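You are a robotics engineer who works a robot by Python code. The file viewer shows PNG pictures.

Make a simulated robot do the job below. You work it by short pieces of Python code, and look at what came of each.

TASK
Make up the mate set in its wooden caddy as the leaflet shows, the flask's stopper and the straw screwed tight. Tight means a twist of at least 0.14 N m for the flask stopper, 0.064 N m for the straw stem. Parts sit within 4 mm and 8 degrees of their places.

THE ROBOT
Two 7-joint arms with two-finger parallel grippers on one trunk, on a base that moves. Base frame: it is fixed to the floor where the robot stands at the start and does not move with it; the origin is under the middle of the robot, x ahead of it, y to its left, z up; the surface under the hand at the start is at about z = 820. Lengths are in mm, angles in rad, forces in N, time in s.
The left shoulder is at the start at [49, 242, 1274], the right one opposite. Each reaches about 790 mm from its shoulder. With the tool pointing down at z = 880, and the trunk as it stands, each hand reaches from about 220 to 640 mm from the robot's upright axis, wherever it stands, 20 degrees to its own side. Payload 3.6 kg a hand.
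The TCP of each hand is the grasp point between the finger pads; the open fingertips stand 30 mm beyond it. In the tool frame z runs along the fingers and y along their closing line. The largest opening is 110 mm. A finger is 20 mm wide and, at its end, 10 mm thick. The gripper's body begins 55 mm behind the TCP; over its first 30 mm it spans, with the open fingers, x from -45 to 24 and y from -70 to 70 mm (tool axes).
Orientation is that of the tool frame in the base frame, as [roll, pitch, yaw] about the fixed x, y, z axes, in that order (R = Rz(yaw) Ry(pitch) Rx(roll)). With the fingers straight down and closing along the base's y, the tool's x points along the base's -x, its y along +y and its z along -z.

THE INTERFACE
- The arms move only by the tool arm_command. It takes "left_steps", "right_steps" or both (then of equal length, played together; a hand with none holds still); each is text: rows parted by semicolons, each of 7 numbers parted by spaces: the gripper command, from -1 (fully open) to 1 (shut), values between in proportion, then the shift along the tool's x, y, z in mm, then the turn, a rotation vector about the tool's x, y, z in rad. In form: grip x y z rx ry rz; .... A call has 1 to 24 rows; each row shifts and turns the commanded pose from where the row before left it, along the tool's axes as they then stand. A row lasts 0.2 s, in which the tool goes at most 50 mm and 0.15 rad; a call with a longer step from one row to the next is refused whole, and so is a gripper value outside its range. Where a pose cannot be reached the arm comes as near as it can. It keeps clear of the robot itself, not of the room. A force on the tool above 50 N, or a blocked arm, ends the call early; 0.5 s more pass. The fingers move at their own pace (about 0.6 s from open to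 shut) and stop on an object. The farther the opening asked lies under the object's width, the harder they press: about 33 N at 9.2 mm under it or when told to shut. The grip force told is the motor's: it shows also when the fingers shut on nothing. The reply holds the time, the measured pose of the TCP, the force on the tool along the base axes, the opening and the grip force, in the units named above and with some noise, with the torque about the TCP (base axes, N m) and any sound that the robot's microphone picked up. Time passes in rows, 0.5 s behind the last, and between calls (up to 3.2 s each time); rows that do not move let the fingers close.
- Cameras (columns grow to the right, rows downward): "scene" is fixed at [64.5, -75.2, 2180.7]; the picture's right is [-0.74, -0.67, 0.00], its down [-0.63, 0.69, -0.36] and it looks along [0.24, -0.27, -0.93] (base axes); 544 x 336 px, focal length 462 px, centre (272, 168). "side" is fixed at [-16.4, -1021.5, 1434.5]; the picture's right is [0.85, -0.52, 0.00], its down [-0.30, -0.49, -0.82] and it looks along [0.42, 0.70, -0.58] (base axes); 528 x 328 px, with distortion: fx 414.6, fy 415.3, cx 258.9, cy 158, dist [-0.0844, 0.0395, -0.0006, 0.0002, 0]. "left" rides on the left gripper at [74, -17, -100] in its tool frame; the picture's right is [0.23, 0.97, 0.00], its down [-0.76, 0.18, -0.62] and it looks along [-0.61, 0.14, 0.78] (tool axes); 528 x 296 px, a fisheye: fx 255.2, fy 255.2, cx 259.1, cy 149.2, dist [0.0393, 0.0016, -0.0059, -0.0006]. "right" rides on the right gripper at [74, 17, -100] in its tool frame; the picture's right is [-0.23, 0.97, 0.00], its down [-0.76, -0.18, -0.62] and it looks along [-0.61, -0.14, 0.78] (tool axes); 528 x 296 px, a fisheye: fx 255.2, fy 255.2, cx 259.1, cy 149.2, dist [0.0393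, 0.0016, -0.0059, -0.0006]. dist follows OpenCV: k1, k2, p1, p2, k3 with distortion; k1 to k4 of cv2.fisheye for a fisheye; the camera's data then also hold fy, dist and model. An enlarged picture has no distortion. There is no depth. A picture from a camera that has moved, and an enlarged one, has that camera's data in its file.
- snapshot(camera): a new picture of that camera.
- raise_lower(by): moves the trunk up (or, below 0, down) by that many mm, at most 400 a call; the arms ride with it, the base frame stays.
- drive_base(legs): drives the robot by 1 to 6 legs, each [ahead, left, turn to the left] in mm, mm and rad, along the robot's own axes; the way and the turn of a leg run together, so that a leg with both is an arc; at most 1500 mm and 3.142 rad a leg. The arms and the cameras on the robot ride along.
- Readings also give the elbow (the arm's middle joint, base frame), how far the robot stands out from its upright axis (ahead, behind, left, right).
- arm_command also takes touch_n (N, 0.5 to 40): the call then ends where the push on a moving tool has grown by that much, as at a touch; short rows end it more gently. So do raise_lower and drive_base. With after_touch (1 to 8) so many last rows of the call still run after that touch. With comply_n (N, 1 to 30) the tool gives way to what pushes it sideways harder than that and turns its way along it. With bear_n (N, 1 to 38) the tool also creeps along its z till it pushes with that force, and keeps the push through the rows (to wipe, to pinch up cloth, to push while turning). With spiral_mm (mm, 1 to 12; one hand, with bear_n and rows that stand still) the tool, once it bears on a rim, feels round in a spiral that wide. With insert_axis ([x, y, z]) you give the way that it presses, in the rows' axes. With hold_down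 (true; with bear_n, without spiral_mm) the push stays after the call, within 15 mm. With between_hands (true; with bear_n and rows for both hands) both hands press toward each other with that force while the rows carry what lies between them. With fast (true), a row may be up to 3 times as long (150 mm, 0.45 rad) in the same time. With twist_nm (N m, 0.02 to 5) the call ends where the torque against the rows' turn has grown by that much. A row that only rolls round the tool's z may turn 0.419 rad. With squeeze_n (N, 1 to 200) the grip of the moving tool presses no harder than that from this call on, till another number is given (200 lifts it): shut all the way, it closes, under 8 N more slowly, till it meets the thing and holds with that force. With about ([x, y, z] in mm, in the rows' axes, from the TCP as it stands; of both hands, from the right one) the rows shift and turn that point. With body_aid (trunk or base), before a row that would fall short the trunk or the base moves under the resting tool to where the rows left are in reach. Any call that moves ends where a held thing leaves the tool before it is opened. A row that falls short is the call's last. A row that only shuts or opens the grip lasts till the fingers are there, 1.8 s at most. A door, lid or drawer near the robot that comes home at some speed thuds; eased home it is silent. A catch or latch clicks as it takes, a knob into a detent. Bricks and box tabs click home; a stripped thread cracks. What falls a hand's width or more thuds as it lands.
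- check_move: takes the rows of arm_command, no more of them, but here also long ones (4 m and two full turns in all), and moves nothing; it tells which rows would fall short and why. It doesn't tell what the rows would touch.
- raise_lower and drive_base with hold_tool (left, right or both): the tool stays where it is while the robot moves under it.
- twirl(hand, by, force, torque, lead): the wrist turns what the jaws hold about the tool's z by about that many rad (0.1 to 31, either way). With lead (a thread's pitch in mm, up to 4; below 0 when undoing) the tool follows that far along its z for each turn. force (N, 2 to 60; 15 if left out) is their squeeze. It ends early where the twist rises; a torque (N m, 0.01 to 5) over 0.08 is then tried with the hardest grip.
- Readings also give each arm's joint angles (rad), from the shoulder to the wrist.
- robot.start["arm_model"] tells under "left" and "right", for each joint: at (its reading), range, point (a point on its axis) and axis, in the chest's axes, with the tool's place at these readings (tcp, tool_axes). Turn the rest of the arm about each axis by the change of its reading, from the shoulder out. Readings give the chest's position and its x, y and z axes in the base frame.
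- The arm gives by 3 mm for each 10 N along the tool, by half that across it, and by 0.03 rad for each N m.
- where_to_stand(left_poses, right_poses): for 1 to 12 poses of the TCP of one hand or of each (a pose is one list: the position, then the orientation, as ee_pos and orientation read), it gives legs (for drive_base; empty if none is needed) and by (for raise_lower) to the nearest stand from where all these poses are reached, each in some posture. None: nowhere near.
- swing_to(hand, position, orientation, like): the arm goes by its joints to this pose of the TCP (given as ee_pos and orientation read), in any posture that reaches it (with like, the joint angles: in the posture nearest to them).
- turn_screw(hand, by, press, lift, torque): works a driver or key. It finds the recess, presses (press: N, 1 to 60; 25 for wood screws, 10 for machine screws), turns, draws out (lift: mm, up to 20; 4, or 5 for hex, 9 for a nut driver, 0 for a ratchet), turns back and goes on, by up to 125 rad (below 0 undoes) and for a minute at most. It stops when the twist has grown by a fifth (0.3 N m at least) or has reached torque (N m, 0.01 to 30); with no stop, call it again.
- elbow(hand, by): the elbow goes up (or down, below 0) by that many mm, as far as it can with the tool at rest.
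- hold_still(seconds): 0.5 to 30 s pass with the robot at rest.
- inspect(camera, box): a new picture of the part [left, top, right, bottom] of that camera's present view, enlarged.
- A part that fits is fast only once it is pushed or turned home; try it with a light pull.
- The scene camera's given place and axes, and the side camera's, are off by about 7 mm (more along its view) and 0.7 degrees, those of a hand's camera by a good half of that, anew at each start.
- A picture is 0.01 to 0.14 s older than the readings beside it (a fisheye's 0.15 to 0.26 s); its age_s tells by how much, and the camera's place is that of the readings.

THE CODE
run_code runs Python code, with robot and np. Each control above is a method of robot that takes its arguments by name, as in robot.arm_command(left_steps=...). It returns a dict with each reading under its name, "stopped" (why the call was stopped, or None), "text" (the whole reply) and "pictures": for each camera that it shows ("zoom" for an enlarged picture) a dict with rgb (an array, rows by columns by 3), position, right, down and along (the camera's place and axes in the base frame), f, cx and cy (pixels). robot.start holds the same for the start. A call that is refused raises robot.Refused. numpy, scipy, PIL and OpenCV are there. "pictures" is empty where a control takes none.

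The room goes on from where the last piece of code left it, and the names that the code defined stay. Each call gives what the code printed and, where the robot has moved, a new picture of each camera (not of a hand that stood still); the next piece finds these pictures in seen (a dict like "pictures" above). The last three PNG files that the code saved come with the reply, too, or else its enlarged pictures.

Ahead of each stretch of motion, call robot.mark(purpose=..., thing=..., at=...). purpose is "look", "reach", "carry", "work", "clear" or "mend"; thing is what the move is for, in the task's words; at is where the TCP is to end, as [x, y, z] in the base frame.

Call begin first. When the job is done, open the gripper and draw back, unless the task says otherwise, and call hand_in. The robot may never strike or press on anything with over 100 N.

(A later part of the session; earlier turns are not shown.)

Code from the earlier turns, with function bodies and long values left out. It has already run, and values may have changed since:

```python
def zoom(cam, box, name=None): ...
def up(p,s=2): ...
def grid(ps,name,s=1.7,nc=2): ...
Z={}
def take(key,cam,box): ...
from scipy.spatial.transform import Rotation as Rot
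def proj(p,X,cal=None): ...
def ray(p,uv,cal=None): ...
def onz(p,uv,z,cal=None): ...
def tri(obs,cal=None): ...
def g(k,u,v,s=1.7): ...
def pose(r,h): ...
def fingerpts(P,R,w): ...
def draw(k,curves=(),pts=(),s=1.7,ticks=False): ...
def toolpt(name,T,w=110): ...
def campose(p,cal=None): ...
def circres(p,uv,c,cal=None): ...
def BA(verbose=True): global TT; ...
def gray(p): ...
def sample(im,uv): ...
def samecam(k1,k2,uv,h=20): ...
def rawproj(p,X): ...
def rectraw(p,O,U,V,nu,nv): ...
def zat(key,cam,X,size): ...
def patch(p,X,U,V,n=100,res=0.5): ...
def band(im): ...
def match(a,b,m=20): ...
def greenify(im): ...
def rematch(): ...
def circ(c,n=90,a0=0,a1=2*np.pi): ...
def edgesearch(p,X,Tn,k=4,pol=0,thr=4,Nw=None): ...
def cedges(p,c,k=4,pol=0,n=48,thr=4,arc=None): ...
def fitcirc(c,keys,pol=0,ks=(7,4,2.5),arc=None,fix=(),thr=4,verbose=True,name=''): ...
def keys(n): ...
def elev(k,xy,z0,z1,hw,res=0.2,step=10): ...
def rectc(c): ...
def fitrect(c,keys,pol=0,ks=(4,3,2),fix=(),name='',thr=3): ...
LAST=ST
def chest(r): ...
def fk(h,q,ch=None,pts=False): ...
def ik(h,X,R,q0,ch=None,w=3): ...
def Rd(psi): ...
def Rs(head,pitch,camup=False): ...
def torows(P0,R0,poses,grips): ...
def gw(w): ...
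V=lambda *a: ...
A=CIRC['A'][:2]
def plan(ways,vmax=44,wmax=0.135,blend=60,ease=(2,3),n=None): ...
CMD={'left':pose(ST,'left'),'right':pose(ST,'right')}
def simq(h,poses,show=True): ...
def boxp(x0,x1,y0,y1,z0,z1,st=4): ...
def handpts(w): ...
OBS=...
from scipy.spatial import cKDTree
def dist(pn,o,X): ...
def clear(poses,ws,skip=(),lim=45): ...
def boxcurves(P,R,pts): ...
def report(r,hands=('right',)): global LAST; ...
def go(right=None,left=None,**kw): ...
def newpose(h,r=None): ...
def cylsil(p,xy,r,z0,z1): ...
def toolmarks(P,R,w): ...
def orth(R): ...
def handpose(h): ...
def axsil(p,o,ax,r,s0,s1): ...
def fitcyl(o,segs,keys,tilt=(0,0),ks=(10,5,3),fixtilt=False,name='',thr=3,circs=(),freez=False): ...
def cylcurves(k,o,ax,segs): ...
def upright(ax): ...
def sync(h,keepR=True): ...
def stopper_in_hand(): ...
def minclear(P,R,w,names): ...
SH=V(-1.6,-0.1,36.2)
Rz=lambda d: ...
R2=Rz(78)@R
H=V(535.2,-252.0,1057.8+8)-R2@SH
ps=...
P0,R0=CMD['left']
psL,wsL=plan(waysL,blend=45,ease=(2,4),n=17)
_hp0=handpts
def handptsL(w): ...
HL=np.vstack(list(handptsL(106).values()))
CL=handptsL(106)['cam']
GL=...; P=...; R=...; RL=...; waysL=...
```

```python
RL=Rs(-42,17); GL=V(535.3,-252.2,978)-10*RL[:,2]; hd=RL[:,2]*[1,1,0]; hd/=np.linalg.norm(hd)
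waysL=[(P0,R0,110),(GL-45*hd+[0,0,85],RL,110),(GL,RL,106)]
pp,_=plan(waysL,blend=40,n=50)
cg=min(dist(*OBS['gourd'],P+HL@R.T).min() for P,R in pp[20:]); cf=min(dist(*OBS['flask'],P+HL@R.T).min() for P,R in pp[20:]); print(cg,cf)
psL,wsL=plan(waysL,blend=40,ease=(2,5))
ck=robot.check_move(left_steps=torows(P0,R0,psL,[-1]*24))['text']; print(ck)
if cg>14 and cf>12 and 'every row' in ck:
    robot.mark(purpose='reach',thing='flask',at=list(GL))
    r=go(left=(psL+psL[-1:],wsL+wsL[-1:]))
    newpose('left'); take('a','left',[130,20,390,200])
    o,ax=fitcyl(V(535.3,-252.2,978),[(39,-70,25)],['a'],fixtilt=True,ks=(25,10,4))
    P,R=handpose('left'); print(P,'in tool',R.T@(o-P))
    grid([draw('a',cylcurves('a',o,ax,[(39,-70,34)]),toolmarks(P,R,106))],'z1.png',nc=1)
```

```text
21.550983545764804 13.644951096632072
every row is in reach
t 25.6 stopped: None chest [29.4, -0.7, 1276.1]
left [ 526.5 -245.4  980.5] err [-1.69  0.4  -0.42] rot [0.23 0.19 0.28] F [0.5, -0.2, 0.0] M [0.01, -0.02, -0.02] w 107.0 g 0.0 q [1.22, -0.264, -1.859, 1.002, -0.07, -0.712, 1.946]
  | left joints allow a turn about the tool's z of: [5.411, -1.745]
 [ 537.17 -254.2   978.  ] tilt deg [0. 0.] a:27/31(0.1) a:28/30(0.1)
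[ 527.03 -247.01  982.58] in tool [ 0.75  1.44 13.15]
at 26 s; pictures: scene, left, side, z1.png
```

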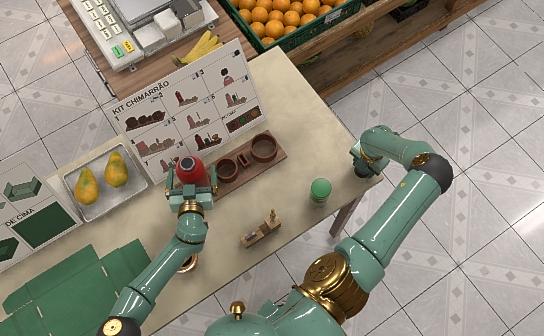

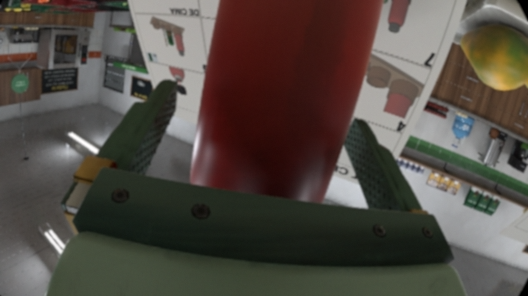

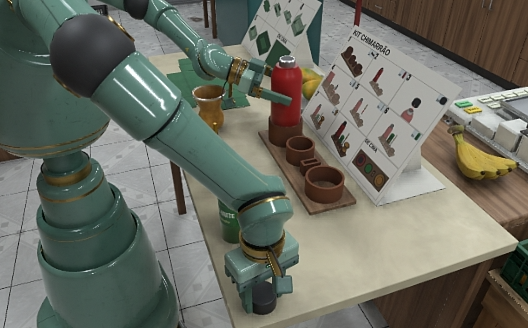

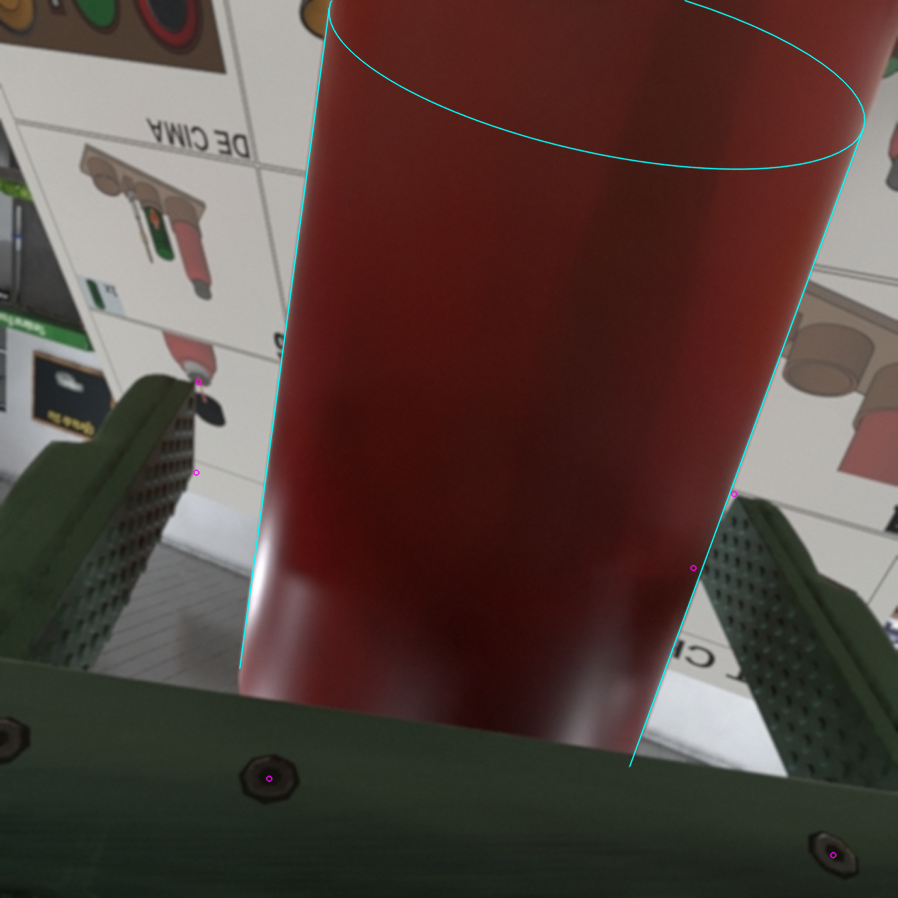

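```python
P,R=CMD['left']; GL=P+R@V(0,1.44,2)
robot.mark(purpose='reach',thing='flask',at=list(GL))
r=go(left=([(GL,R)]*2,[90,0]),squeeze_n=25)
if r['stopped'] is None:
    P,R=CMD['right']
    R2=Rz(78)@R; H=V(535.2,-252.0,1057.8+8)-R2@SH
    ps,ws=plan([(P,R,0),(P+[10,10,170],Rz(15)@R,0),(H+[-50,-65,45],Rz(70)@R,0),(H+[0,0,35],R2,0),(H,R2,0)],blend=80,ease=(2,5))
    robot.mark(purpose='carry',thing='flask stopper',at=list(H-[0,0,18]))
    r=go(right=(ps+ps[-1:],ws+ws[-1:]),squeeze_n=200)
    report(r,['left'])
```

```text
t 27.8 stopped: None chest [29.8, -0.8, 1276.0]
left [ 529.4 -244.7  980.5] err [-1.18  1.31  0.16] rot [-0.1   0.02  0.12] F [-0.2, -0.5, -0.4] M [0.04, 0.04, 0.01] w 76.9 g 24.1 q [1.216, -0.265, -1.854, 0.991, -0.084, -0.702, 1.948]
  | left joints allow a turn about the tool's z of: [5.411, -1.745]
t 32.4 stopped: None chest [29.8, -1.3, 1275.4]
right [ 538.1 -253.5 1103.3] err [ 1.5  -1.24  1.29] rot [ 0.11 -0.32 -0.02] F [-0.1, -0.1, -1.1] M [-0.02, -0.01, 0.02] w 50.2 g 33.6 q [1.368, 0.648, -1.049, 1.457, 2.196, -2.396, -1.326]
  | right joints allow a turn about the tool's z of: [5.061, -1.92]
t 32.4 stopped: None chest [29.8, -1.3, 1275.4]
left [ 529.8 -244.6  980.2] err [-0.78  1.41 -0.14] rot [-0.08  0.    0.23] F [1.1, 0.0, -0.2] M [0.01, 0.03, 0.01] w 76.9 g 23.6 q [1.218, -0.265, -1.854, 0.991, -0.082, -0.702, 1.946]
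  | right joints allow a turn about the tool's z of: [5.061, -1.92]
at 32 s; pictures: scene, right, left, side
```

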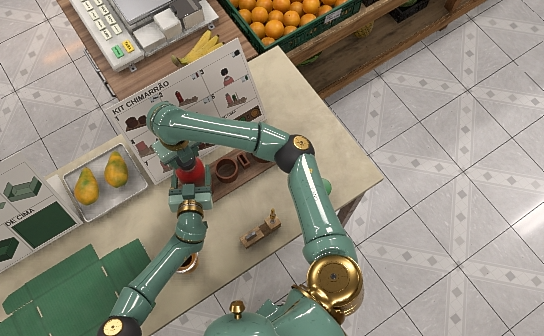

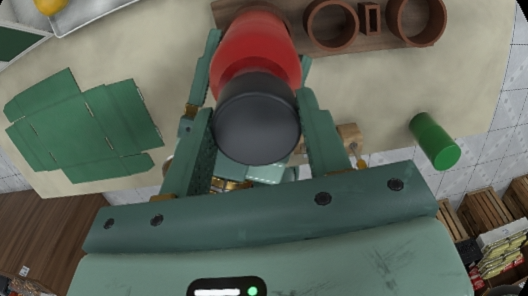

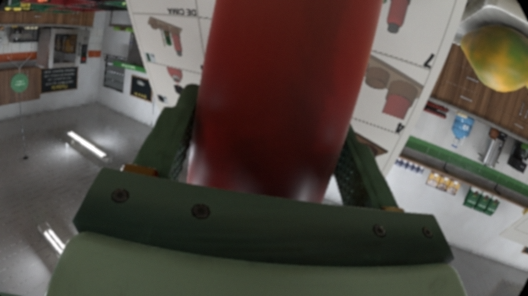

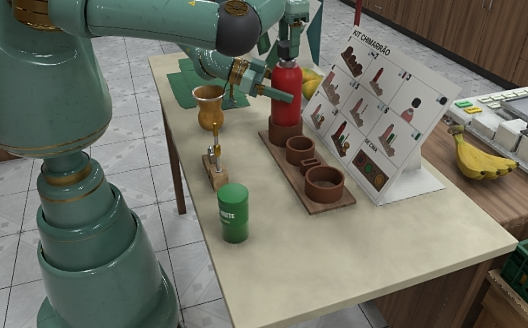

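```python
c3,c4=stopper_in_hand()
zat('a','side',V(*A,1060),80); zat('c','scene',V(*A,1060),80); zat('d','right',V(*A,1050),120)
cN=V(535.2,-252.0,1041.8,20); cS=V(535.2,-252.0,1041.8,27)
grid([draw(k,[circ(cN),circ(cS),circ(c4)]) for k in 'acd'],'z1.png')
grid([Z[k] for k in 'acd'],'z2.png')
```

```text
top hand [ 535.57 -249.16 1094.22   25.53]  b 14 0.44
[-1.45 -0.04  9.69]
bot hand [ 535.34 -249.   1067.82   25.85]  b 14 0.49
[-1.82 -0.13 36.09]
at 32 s; pictures: z1.png, z2.png
```

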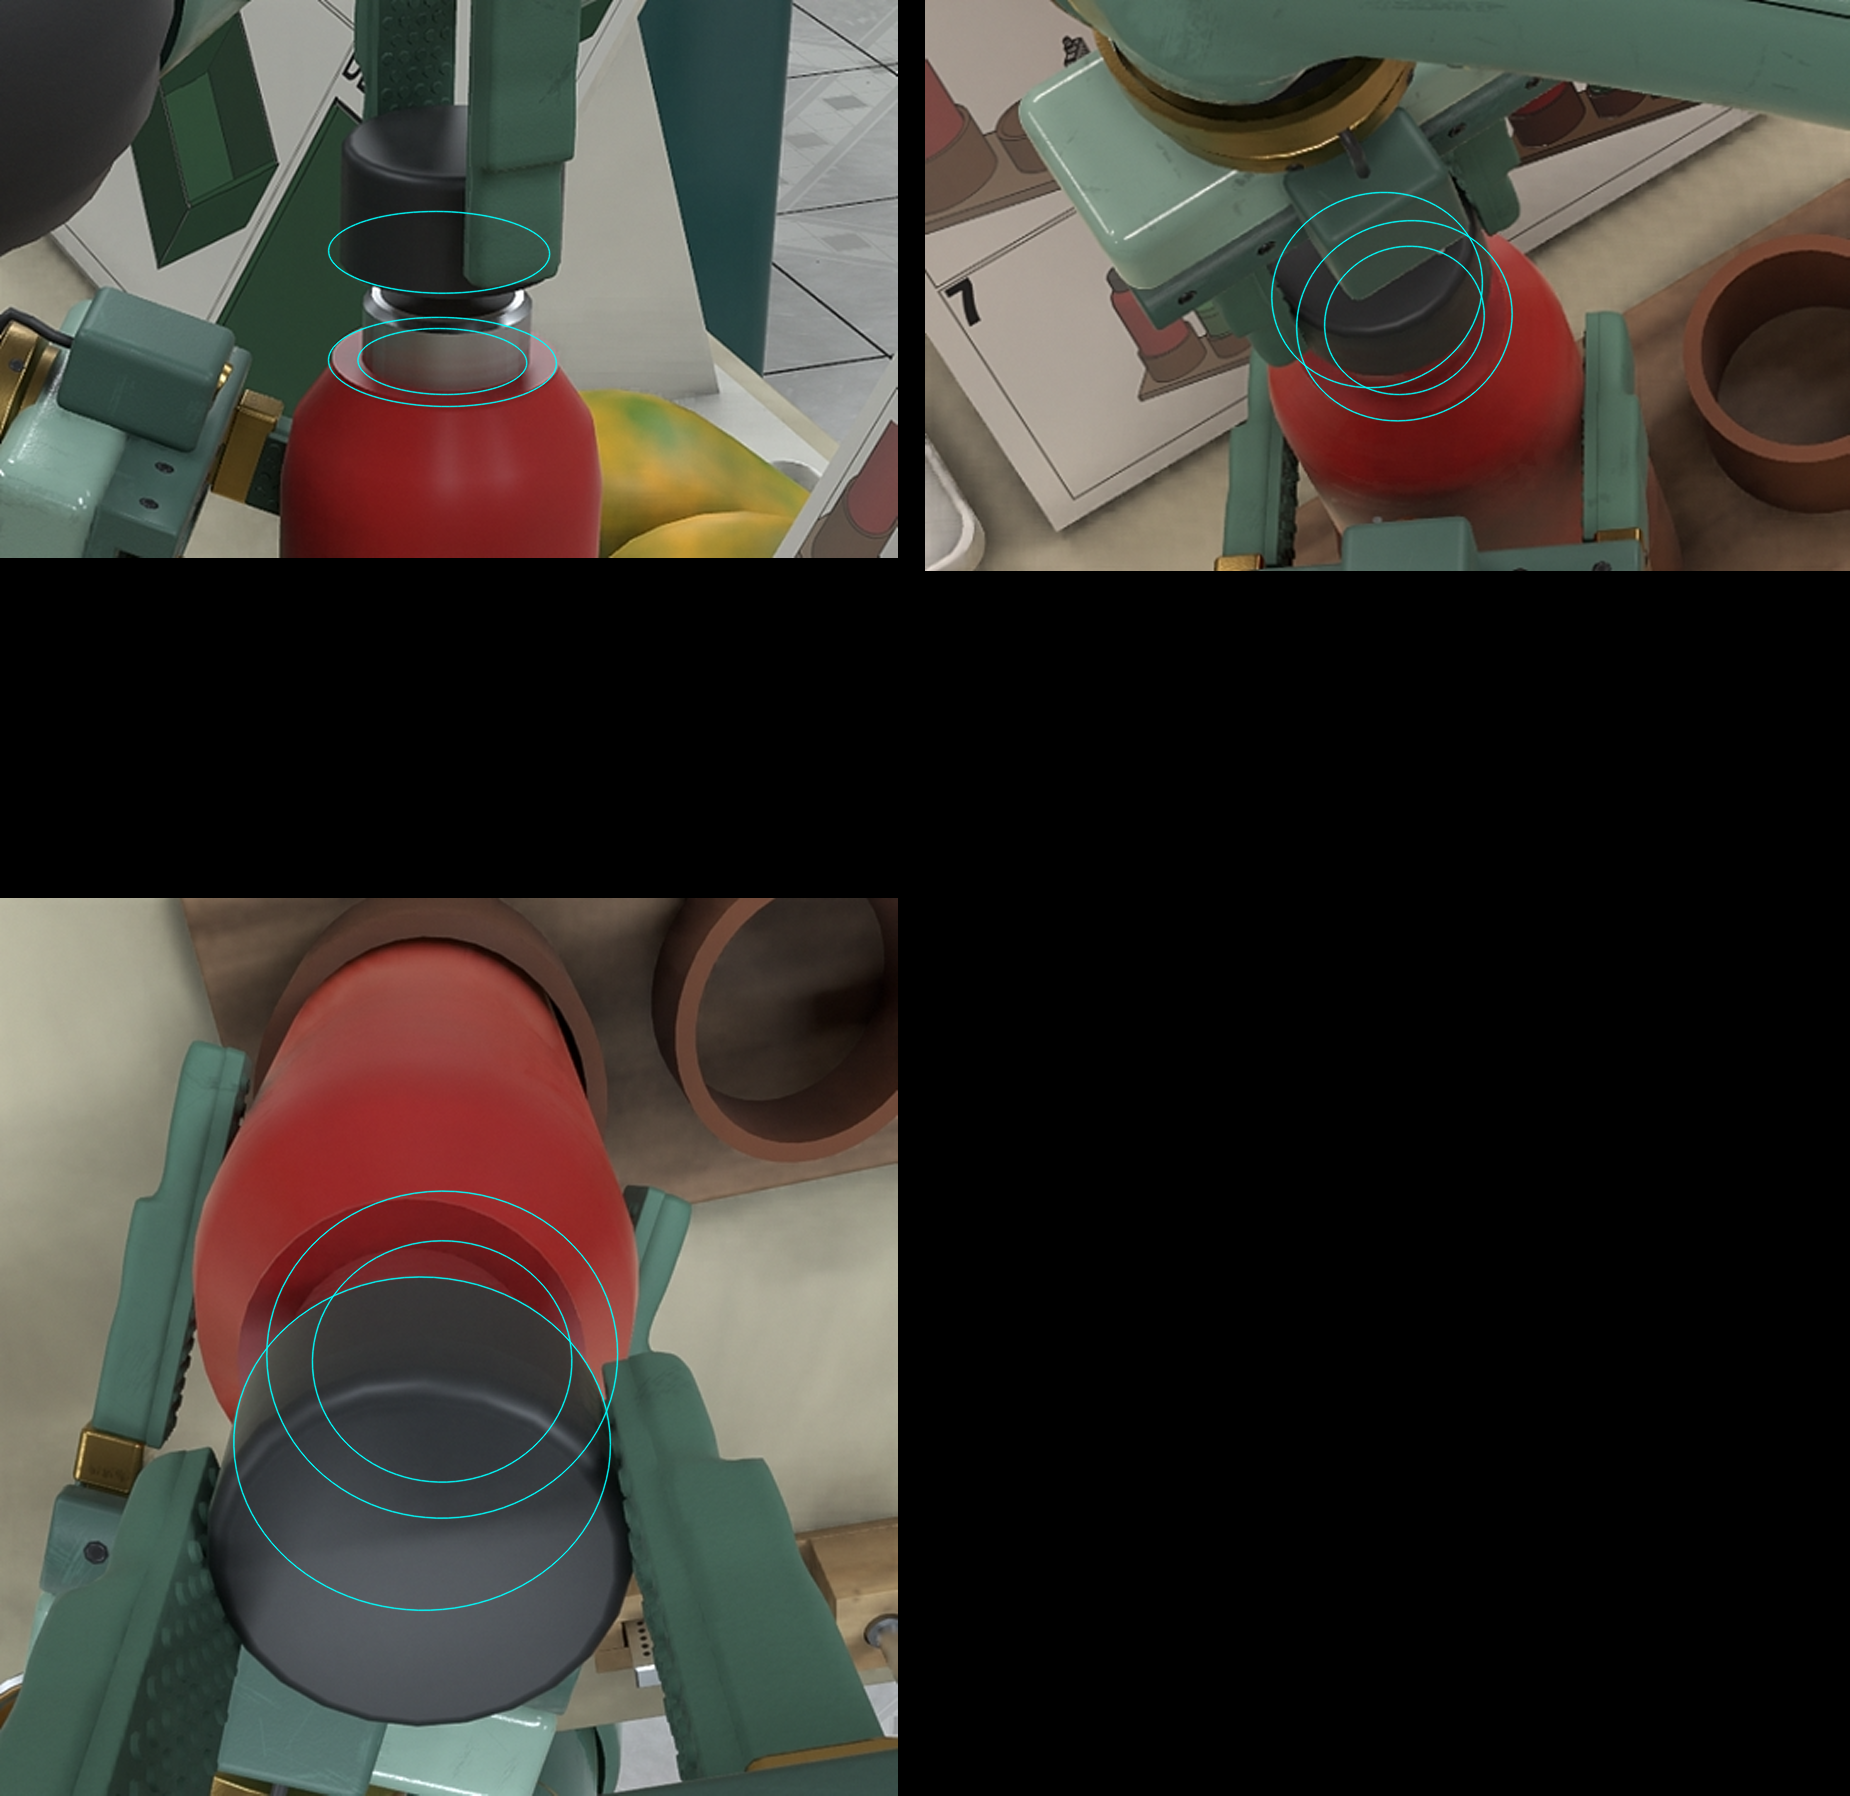

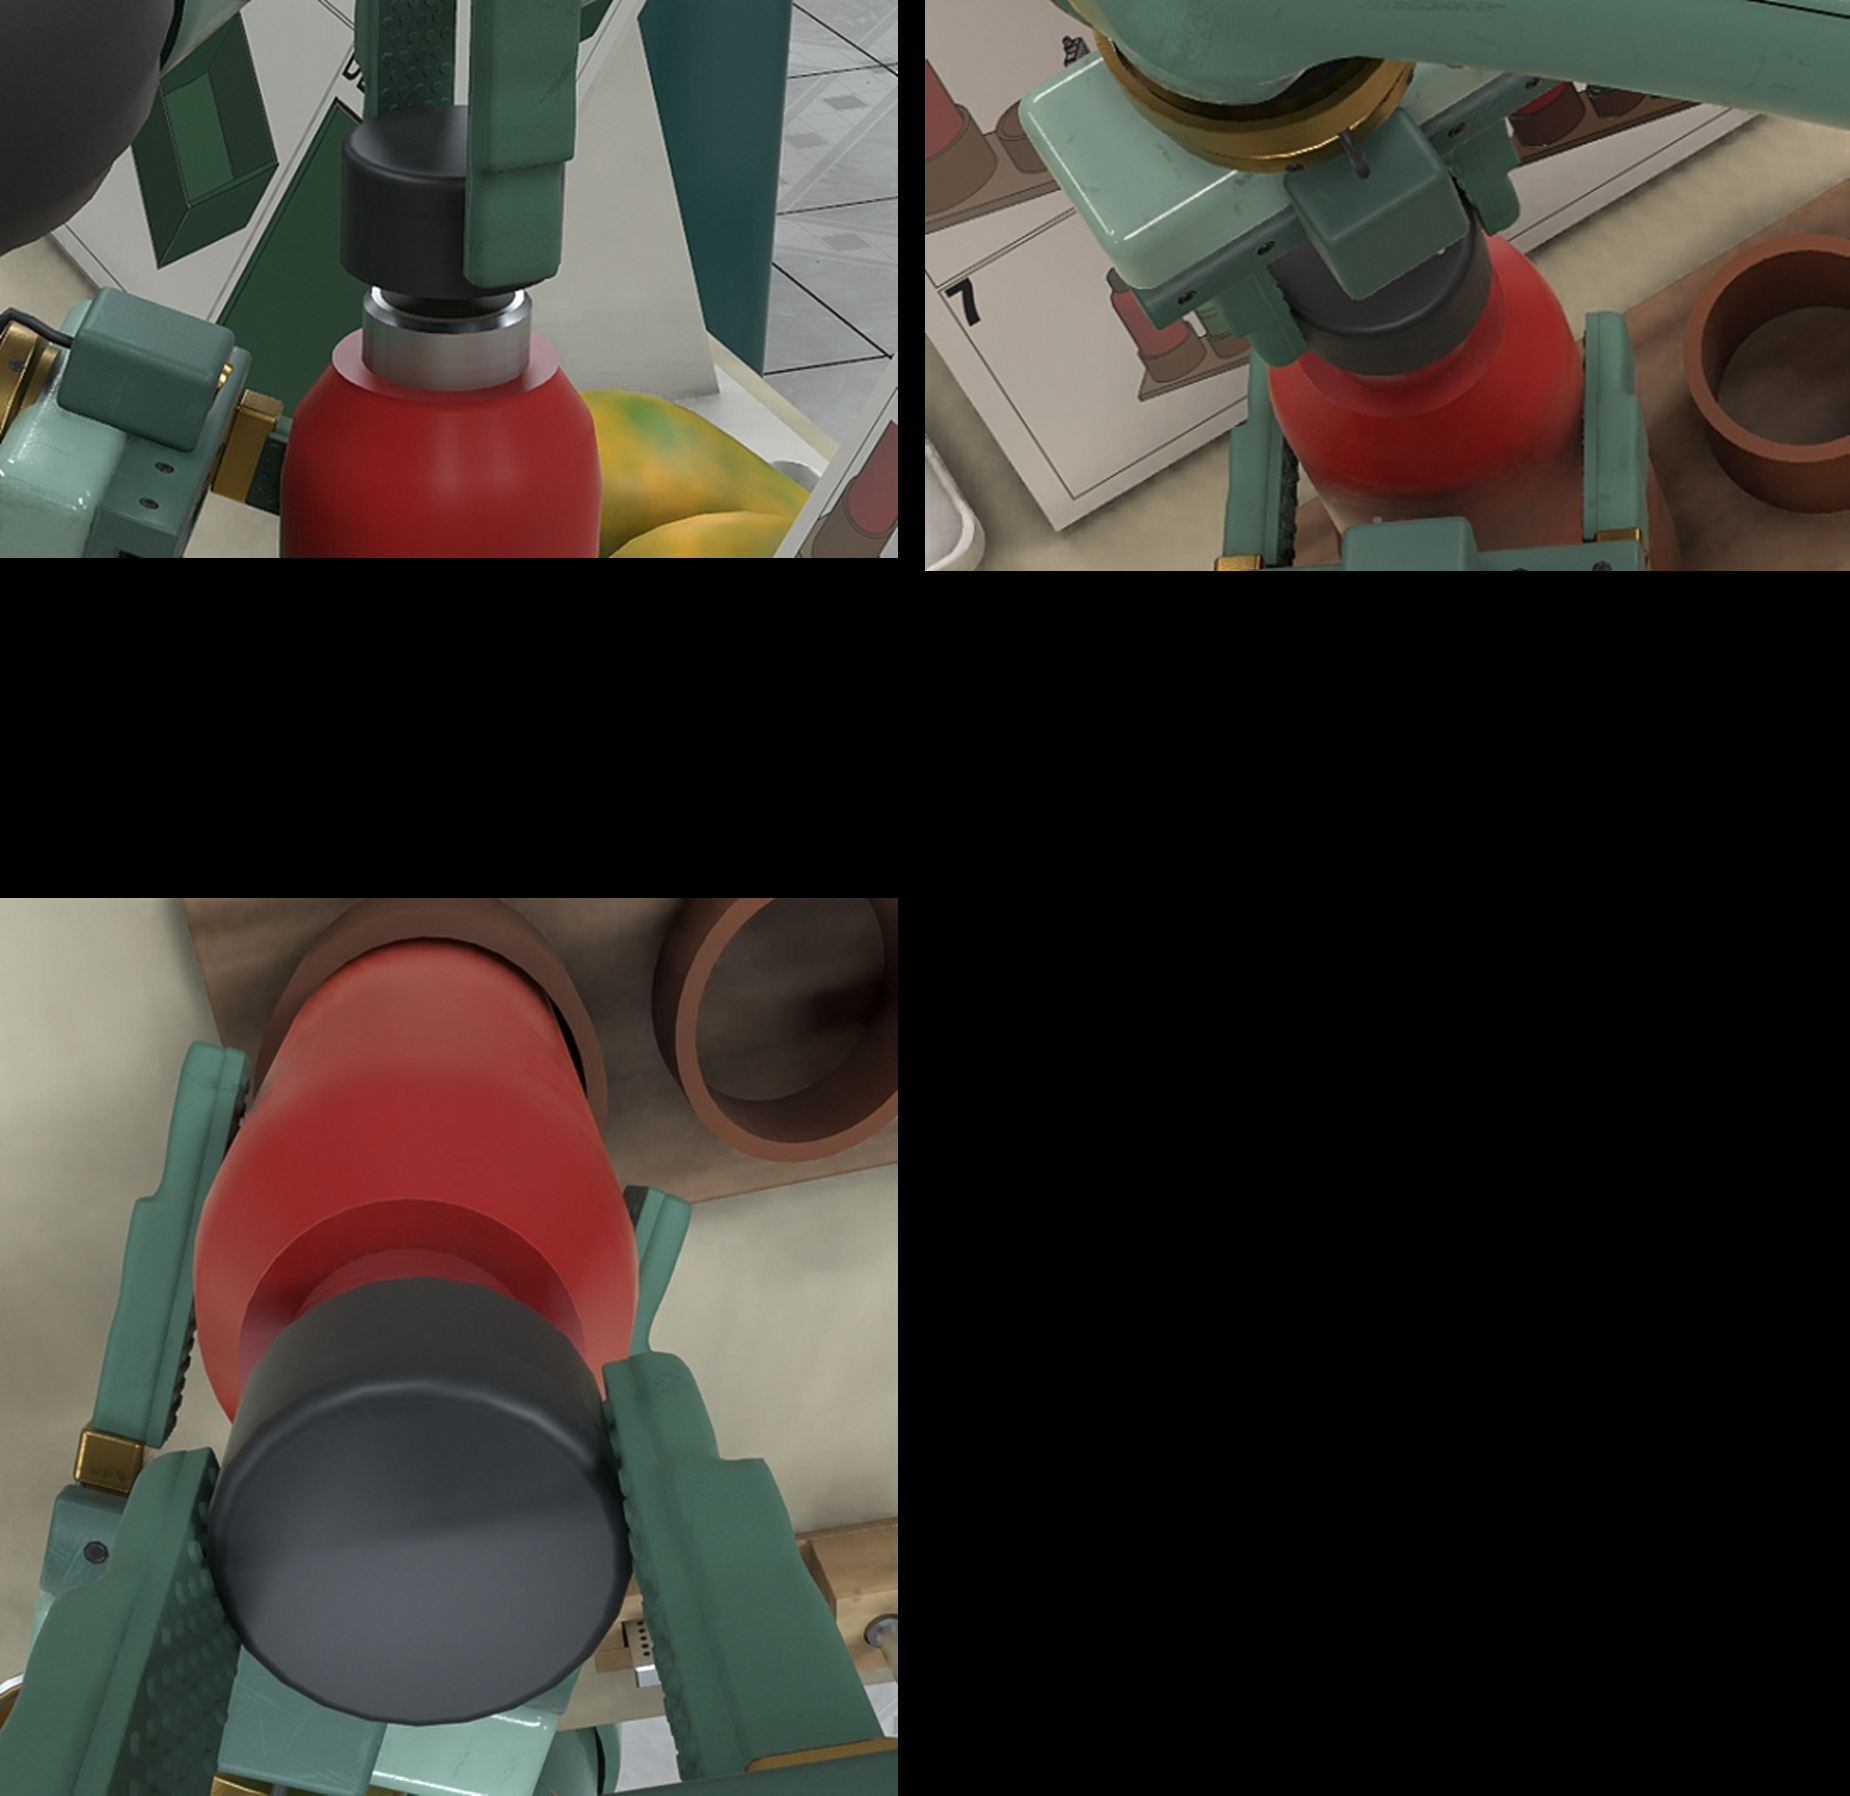

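```python
cS,_=fitcirc([536.3,-251,1042,26.6],['a','c'],arc=(-90,90),ks=(4,3,2),name='shoulder',thr=2)
cB,_=fitcirc([537,-253,1067.5,25.85],['a','c'],arc=(-85,85),fix=(3,),ks=(5,3,2),name='stopper bottom',thr=2)
o,ax=fitcyl(cS[:3],[(19.9,2,12)],['a'],fixtilt=True,ks=(3,2),name='neck',circs=[(cS[3],0,['c'],(-90,90),0)])
cS2,_=fitcirc([534.5,-247.5,1042,cS[3]],['d'],arc=(-85,85),ks=(8,4,2),fix=(2,3),name='shoulder hand',thr=1.5)
print('fixed cams: move by',cS[:2]-cB[:2],' hand cam:',cS2[:2]-c4[:2])
zat('e','side',V(*A,960),200)
fitcyl(V(536,-251.5,960),[(39,-55,50)],['e'],ks=(3,2),name='body',circs=[(cS[3],82.2,['c','a'],(-90,90),0)],fixtilt=True)
grid([draw(k,[circ(cS),circ(cB)]) for k in 'ac']+[draw('d',[circ(cS2),circ(c4)],s=1)],'z1.png')
```

```text
shoulder [ 536.61 -251.37 1041.99   26.88]  a 23 0.18 c 24 0.39
stopper bottom [ 535.98 -252.73 1067.58   25.85]  a 21 0.31 c 20 0.25
neck [ 536.6  -251.37 1041.99] tilt deg [0. 0.] a:6/6(0.2) a:5/6(-0.1) c:21/21(0.0)
shoulder hand [ 536.23 -247.37 1042.     26.88]  d 21 0.23
fixed cams: move by [0.63 1.36]  hand cam: [0.88 1.64]
body [ 536.47 -251.39  960.  ] tilt deg [0. 0.] e:34/35(0.7) e:27/27(-0.0) c:21/21(0.2) a:21/21(-0.3)
at 32 s; pictures: z1.png
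```

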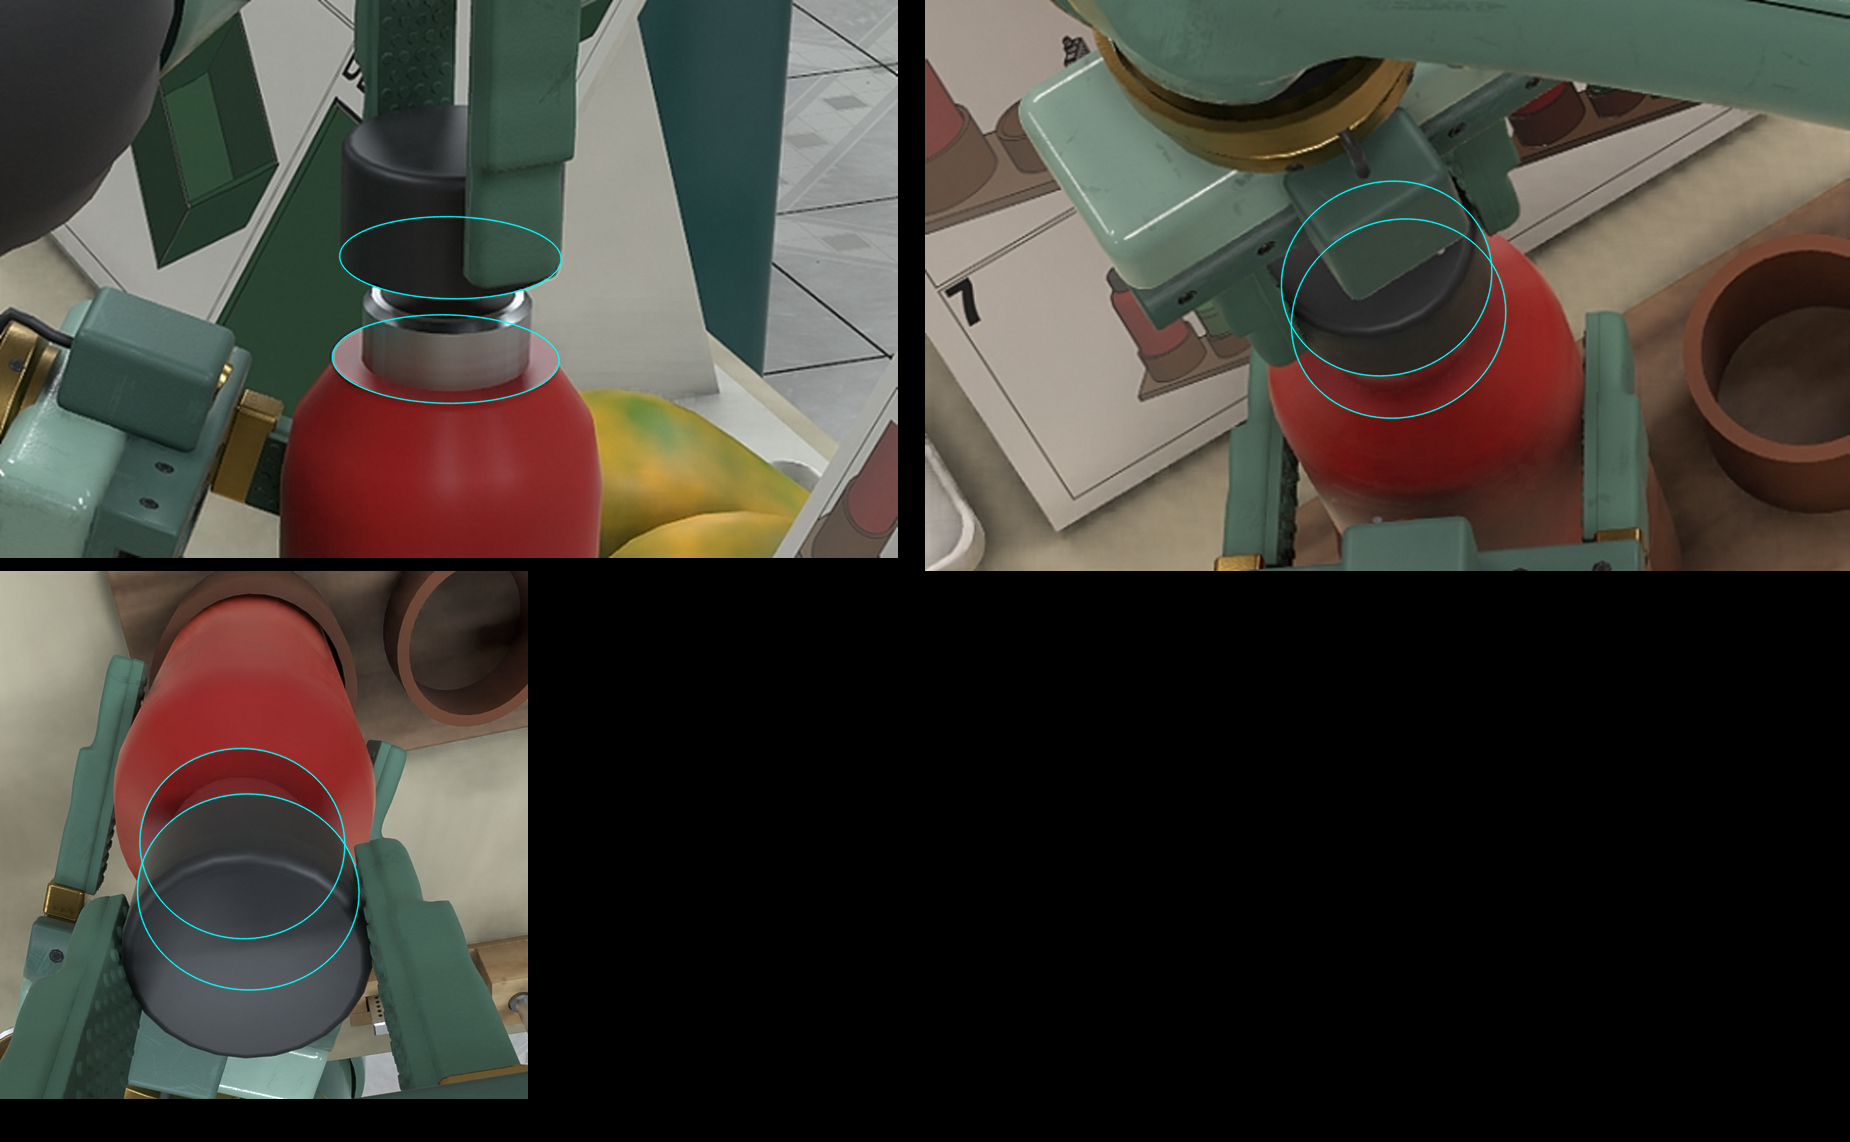

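```python
P,R=CMD['right']; P1=P+[0.7,1.45,0]; zr0=LAST['right_ee_pos'][2]
dz=[2,5,8,10,12,14,16,18,20,22,24,25]
robot.mark(purpose='carry',thing='flask stopper',at=list(P1-[0,0,19]))
r=go(right=([(P1-[0,0,d],R) for d in dz],[0]*len(dz)),touch_n=4)
print('stopper bottom z',1067.58+r['right_ee_pos'][2]-zr0); report(r,['left'])
zat('a','side',V(*A,1060),80); zat('c','scene',V(*A,1060),80); grid([Z['a'],Z['c']],'z1.png')
```

```text
t 35.0 stopped: stopped in row 10 (right hand): the force on the tool changed by as much as was asked; the commanded pose now lies on the row's line, as far along as the tool got chest [29.6, -1.4, 1275.4]
right [ 538.5 -250.9 1086.9] err [ 1.2  -0.09  9.89] rot [ 0.07 -0.25 -0.02] F [0.0, 0.3, -1.1] M [-0.08, 0.04, -0.02] w 50.2 g 32.9 q [1.325, 0.639, -1.035, 1.454, 2.138, -2.365, -1.356]
  | right joints allow a turn about the tool's z of: [4.712, -1.92]
  | stopped in row 10 (right hand): the force on the tool changed by as much as was asked; the commanded pose now lies on the row's line, as far along as the tool got
stopper bottom z 1051.18
t 35.0 stopped: stopped in row 10 (right hand): the force on the tool changed by as much as was asked; the commanded pose now lies on the row's line, as far along as the tool got chest [29.6, -1.4, 1275.4]
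left [ 529.6 -244.6  980. ] err [-0.98  1.41 -0.34] rot [-0.   -0.07  0.22] F [-0.3, -0.3, 0.1] M [0.03, -0.04, -0.02] w 76.9 g 23.7 q [1.216, -0.265, -1.854, 0.991, -0.086, -0.702, 1.948]
  | right joints allow a turn about the tool's z of: [4.712, -1.92]
  | stopped in row 10 (right hand): the force on the tool changed by as much as was asked; the commanded pose now lies on the row's line, as far along as the tool got
at 35 s; pictures: scene, right, side, z1.png
```

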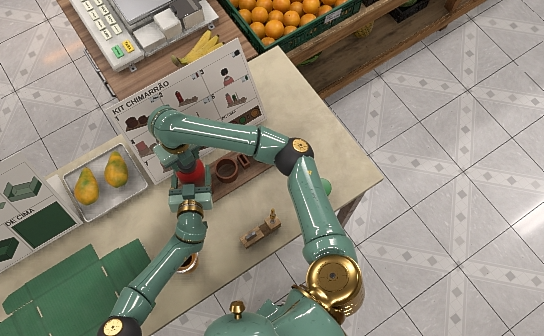

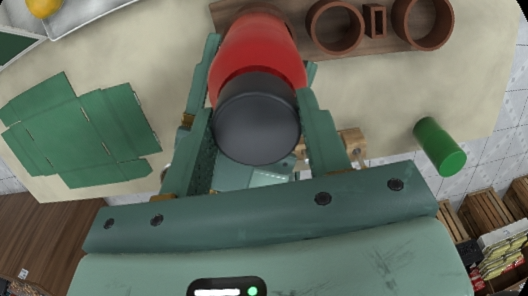

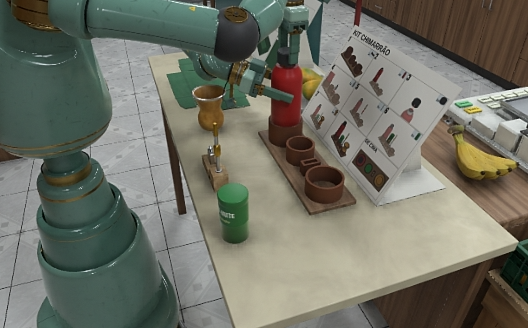

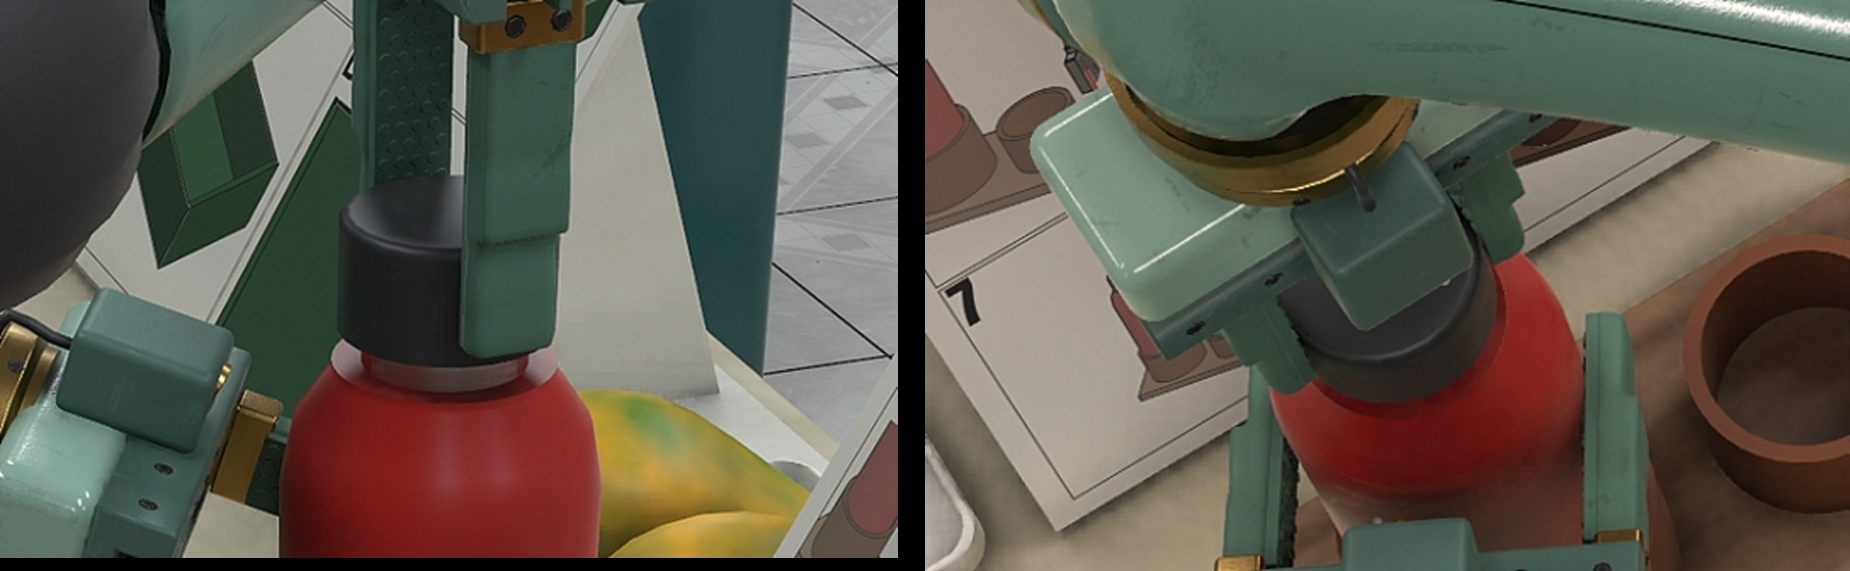

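```python
robot.mark(purpose='work',thing='flask stopper',at=list(V(*LAST['right_ee_pos'])-[0,0,3]))
st=[0.15]+[0.3]*14+[0.2]
r=robot.arm_command(right_steps='; '.join('1 0 0 0 0 0 %.3f'%a for a in st),bear_n=5,twist_nm=0.22,about=[-1.7,0,0])
LAST=r; sync('right',False); report(r,['right','left']); print(r['right_orientation'])
zat('a','side',V(*A,1060),80); zat('c','scene',V(*A,1060),80); grid([Z['a'],Z['c']],'z1.png')
```

```text
t 38.6 stopped: None chest [29.3, -1.0, 1275.5]
right [ 535.9 -249.  1083.5] err [0. 0. 0.] rot [0. 0. 0.] F [1.0, 0.9, 4.7] M [-0.01, 0.35, 0.07] w 50.2 g 32.9 q [1.834, 0.691, -1.861, 1.461, 2.246, -1.702, 2.868]
left [ 529.3 -244.7  980. ] err [-1.28  1.31 -0.34] rot [ 0.06 -0.2   0.15] F [-1.4, 0.5, 0.9] M [0.09, -0.1, -0.04] w 76.9 g 23.8 q [1.216, -0.267, -1.854, 0.988, -0.087, -0.7, 1.946]
  | right joints allow a turn about the tool's z of: [0.524, -6.283]
[3.138, 0.001, 1.529]
at 39 s; pictures: scene, right, side, z1.png
```

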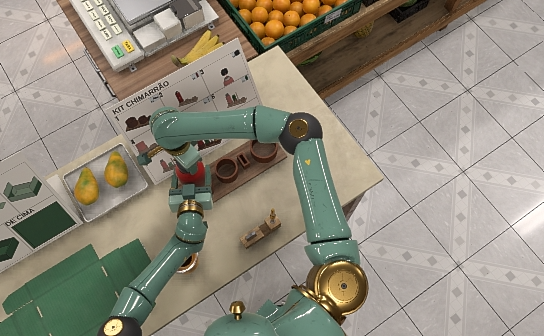

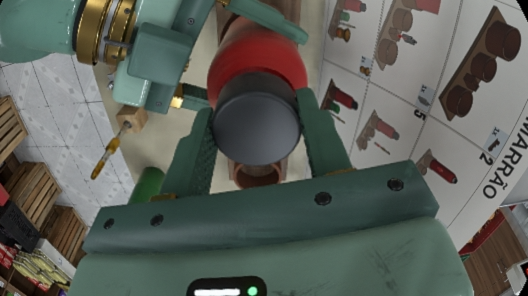

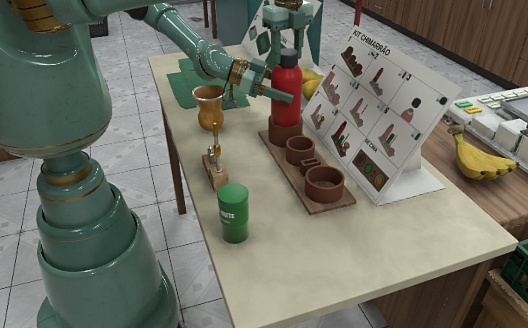

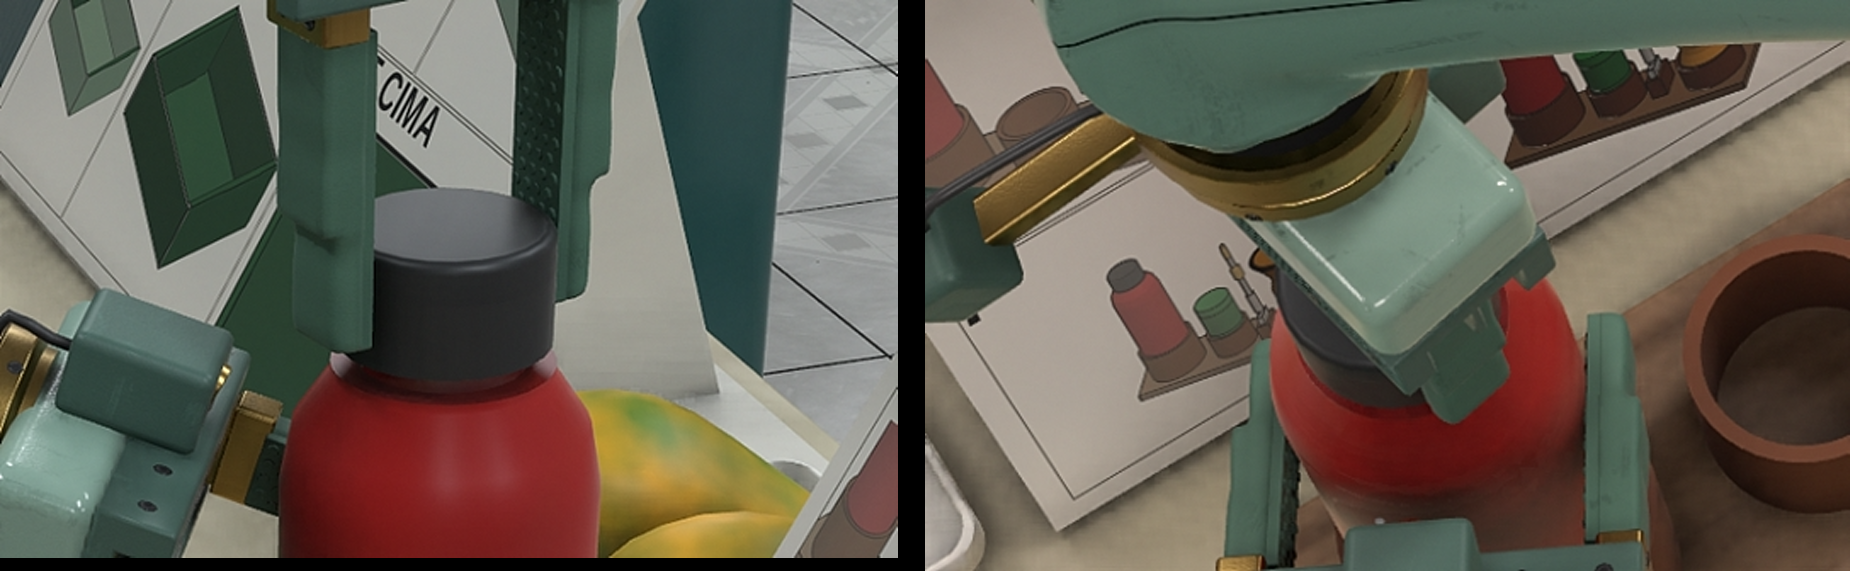

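```python
def stopper_state():
    zat('a','side',V(*A,1060),80); zat('c','scene',V(*A,1060),80)
    z=LAST['right_ee_pos'][2]
    c,_=fitcirc([536.1,-251.2,stopper_state.z,25.53],['a'],arc=(140,250),fix=(0,1,3),ks=(14,5,2),name='stopper top',thr=2); stopper_state.z=c[2]; return c
stopper_state.z=1074; stopper_state()
go_=gw(63)
back=[0.2]+[0.41]*13+[0.17]
rows=['%.3f 0 0 0 0 0 0'%go_,'%.3f -1.7 0 -1 0 0 -0.1'%go_]+['%.3f 0 0 0 0 0 %.3f'%(go_,-a) for a in back]+['1 0 0 0 0 0 0']
robot.mark(purpose='work',thing='flask stopper',at=list(V(*LAST['right_ee_pos'])-[0,0,3]))
r=robot.arm_command(right_steps='; '.join(rows)); LAST=r; sync('right',False); report(r,['right','left']); print(r['right_orientation'])
stopper_state(); grid([Z['a'],Z['c']],'z1.png')
```

```text
stopper top [ 536.1  -251.2  1074.2    25.53]  a 11 0.38
t 44.5 stopped: None chest [29.7, -1.3, 1275.3]
right [ 536.2 -250.3 1082.2] err [0. 0. 0.] rot [0. 0. 0.] F [0.9, 0.0, -0.5] M [-0.04, -0.04, 0.02] w 50.2 g 33.0 q [1.225, 0.592, -0.878, 1.464, 2.145, -2.525, -2.522]
left [ 529.8 -244.6  980. ] err [-0.78  1.41 -0.34] rot [-0.    0.01  0.11] F [-0.7, 0.9, -0.5] M [-0.02, -0.02, 0.03] w 76.9 g 23.5 q [1.216, -0.265, -1.852, 0.99, -0.084, -0.702, 1.946]
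  | right joints allow a turn about the tool's z of: [6.283, -0.698]
[3.135, -0.005, 1.047]
stopper top [ 536.1  -251.2  1074.47   25.53]  a 12 0.47
at 45 s; pictures: scene, right, side, z1.png
```

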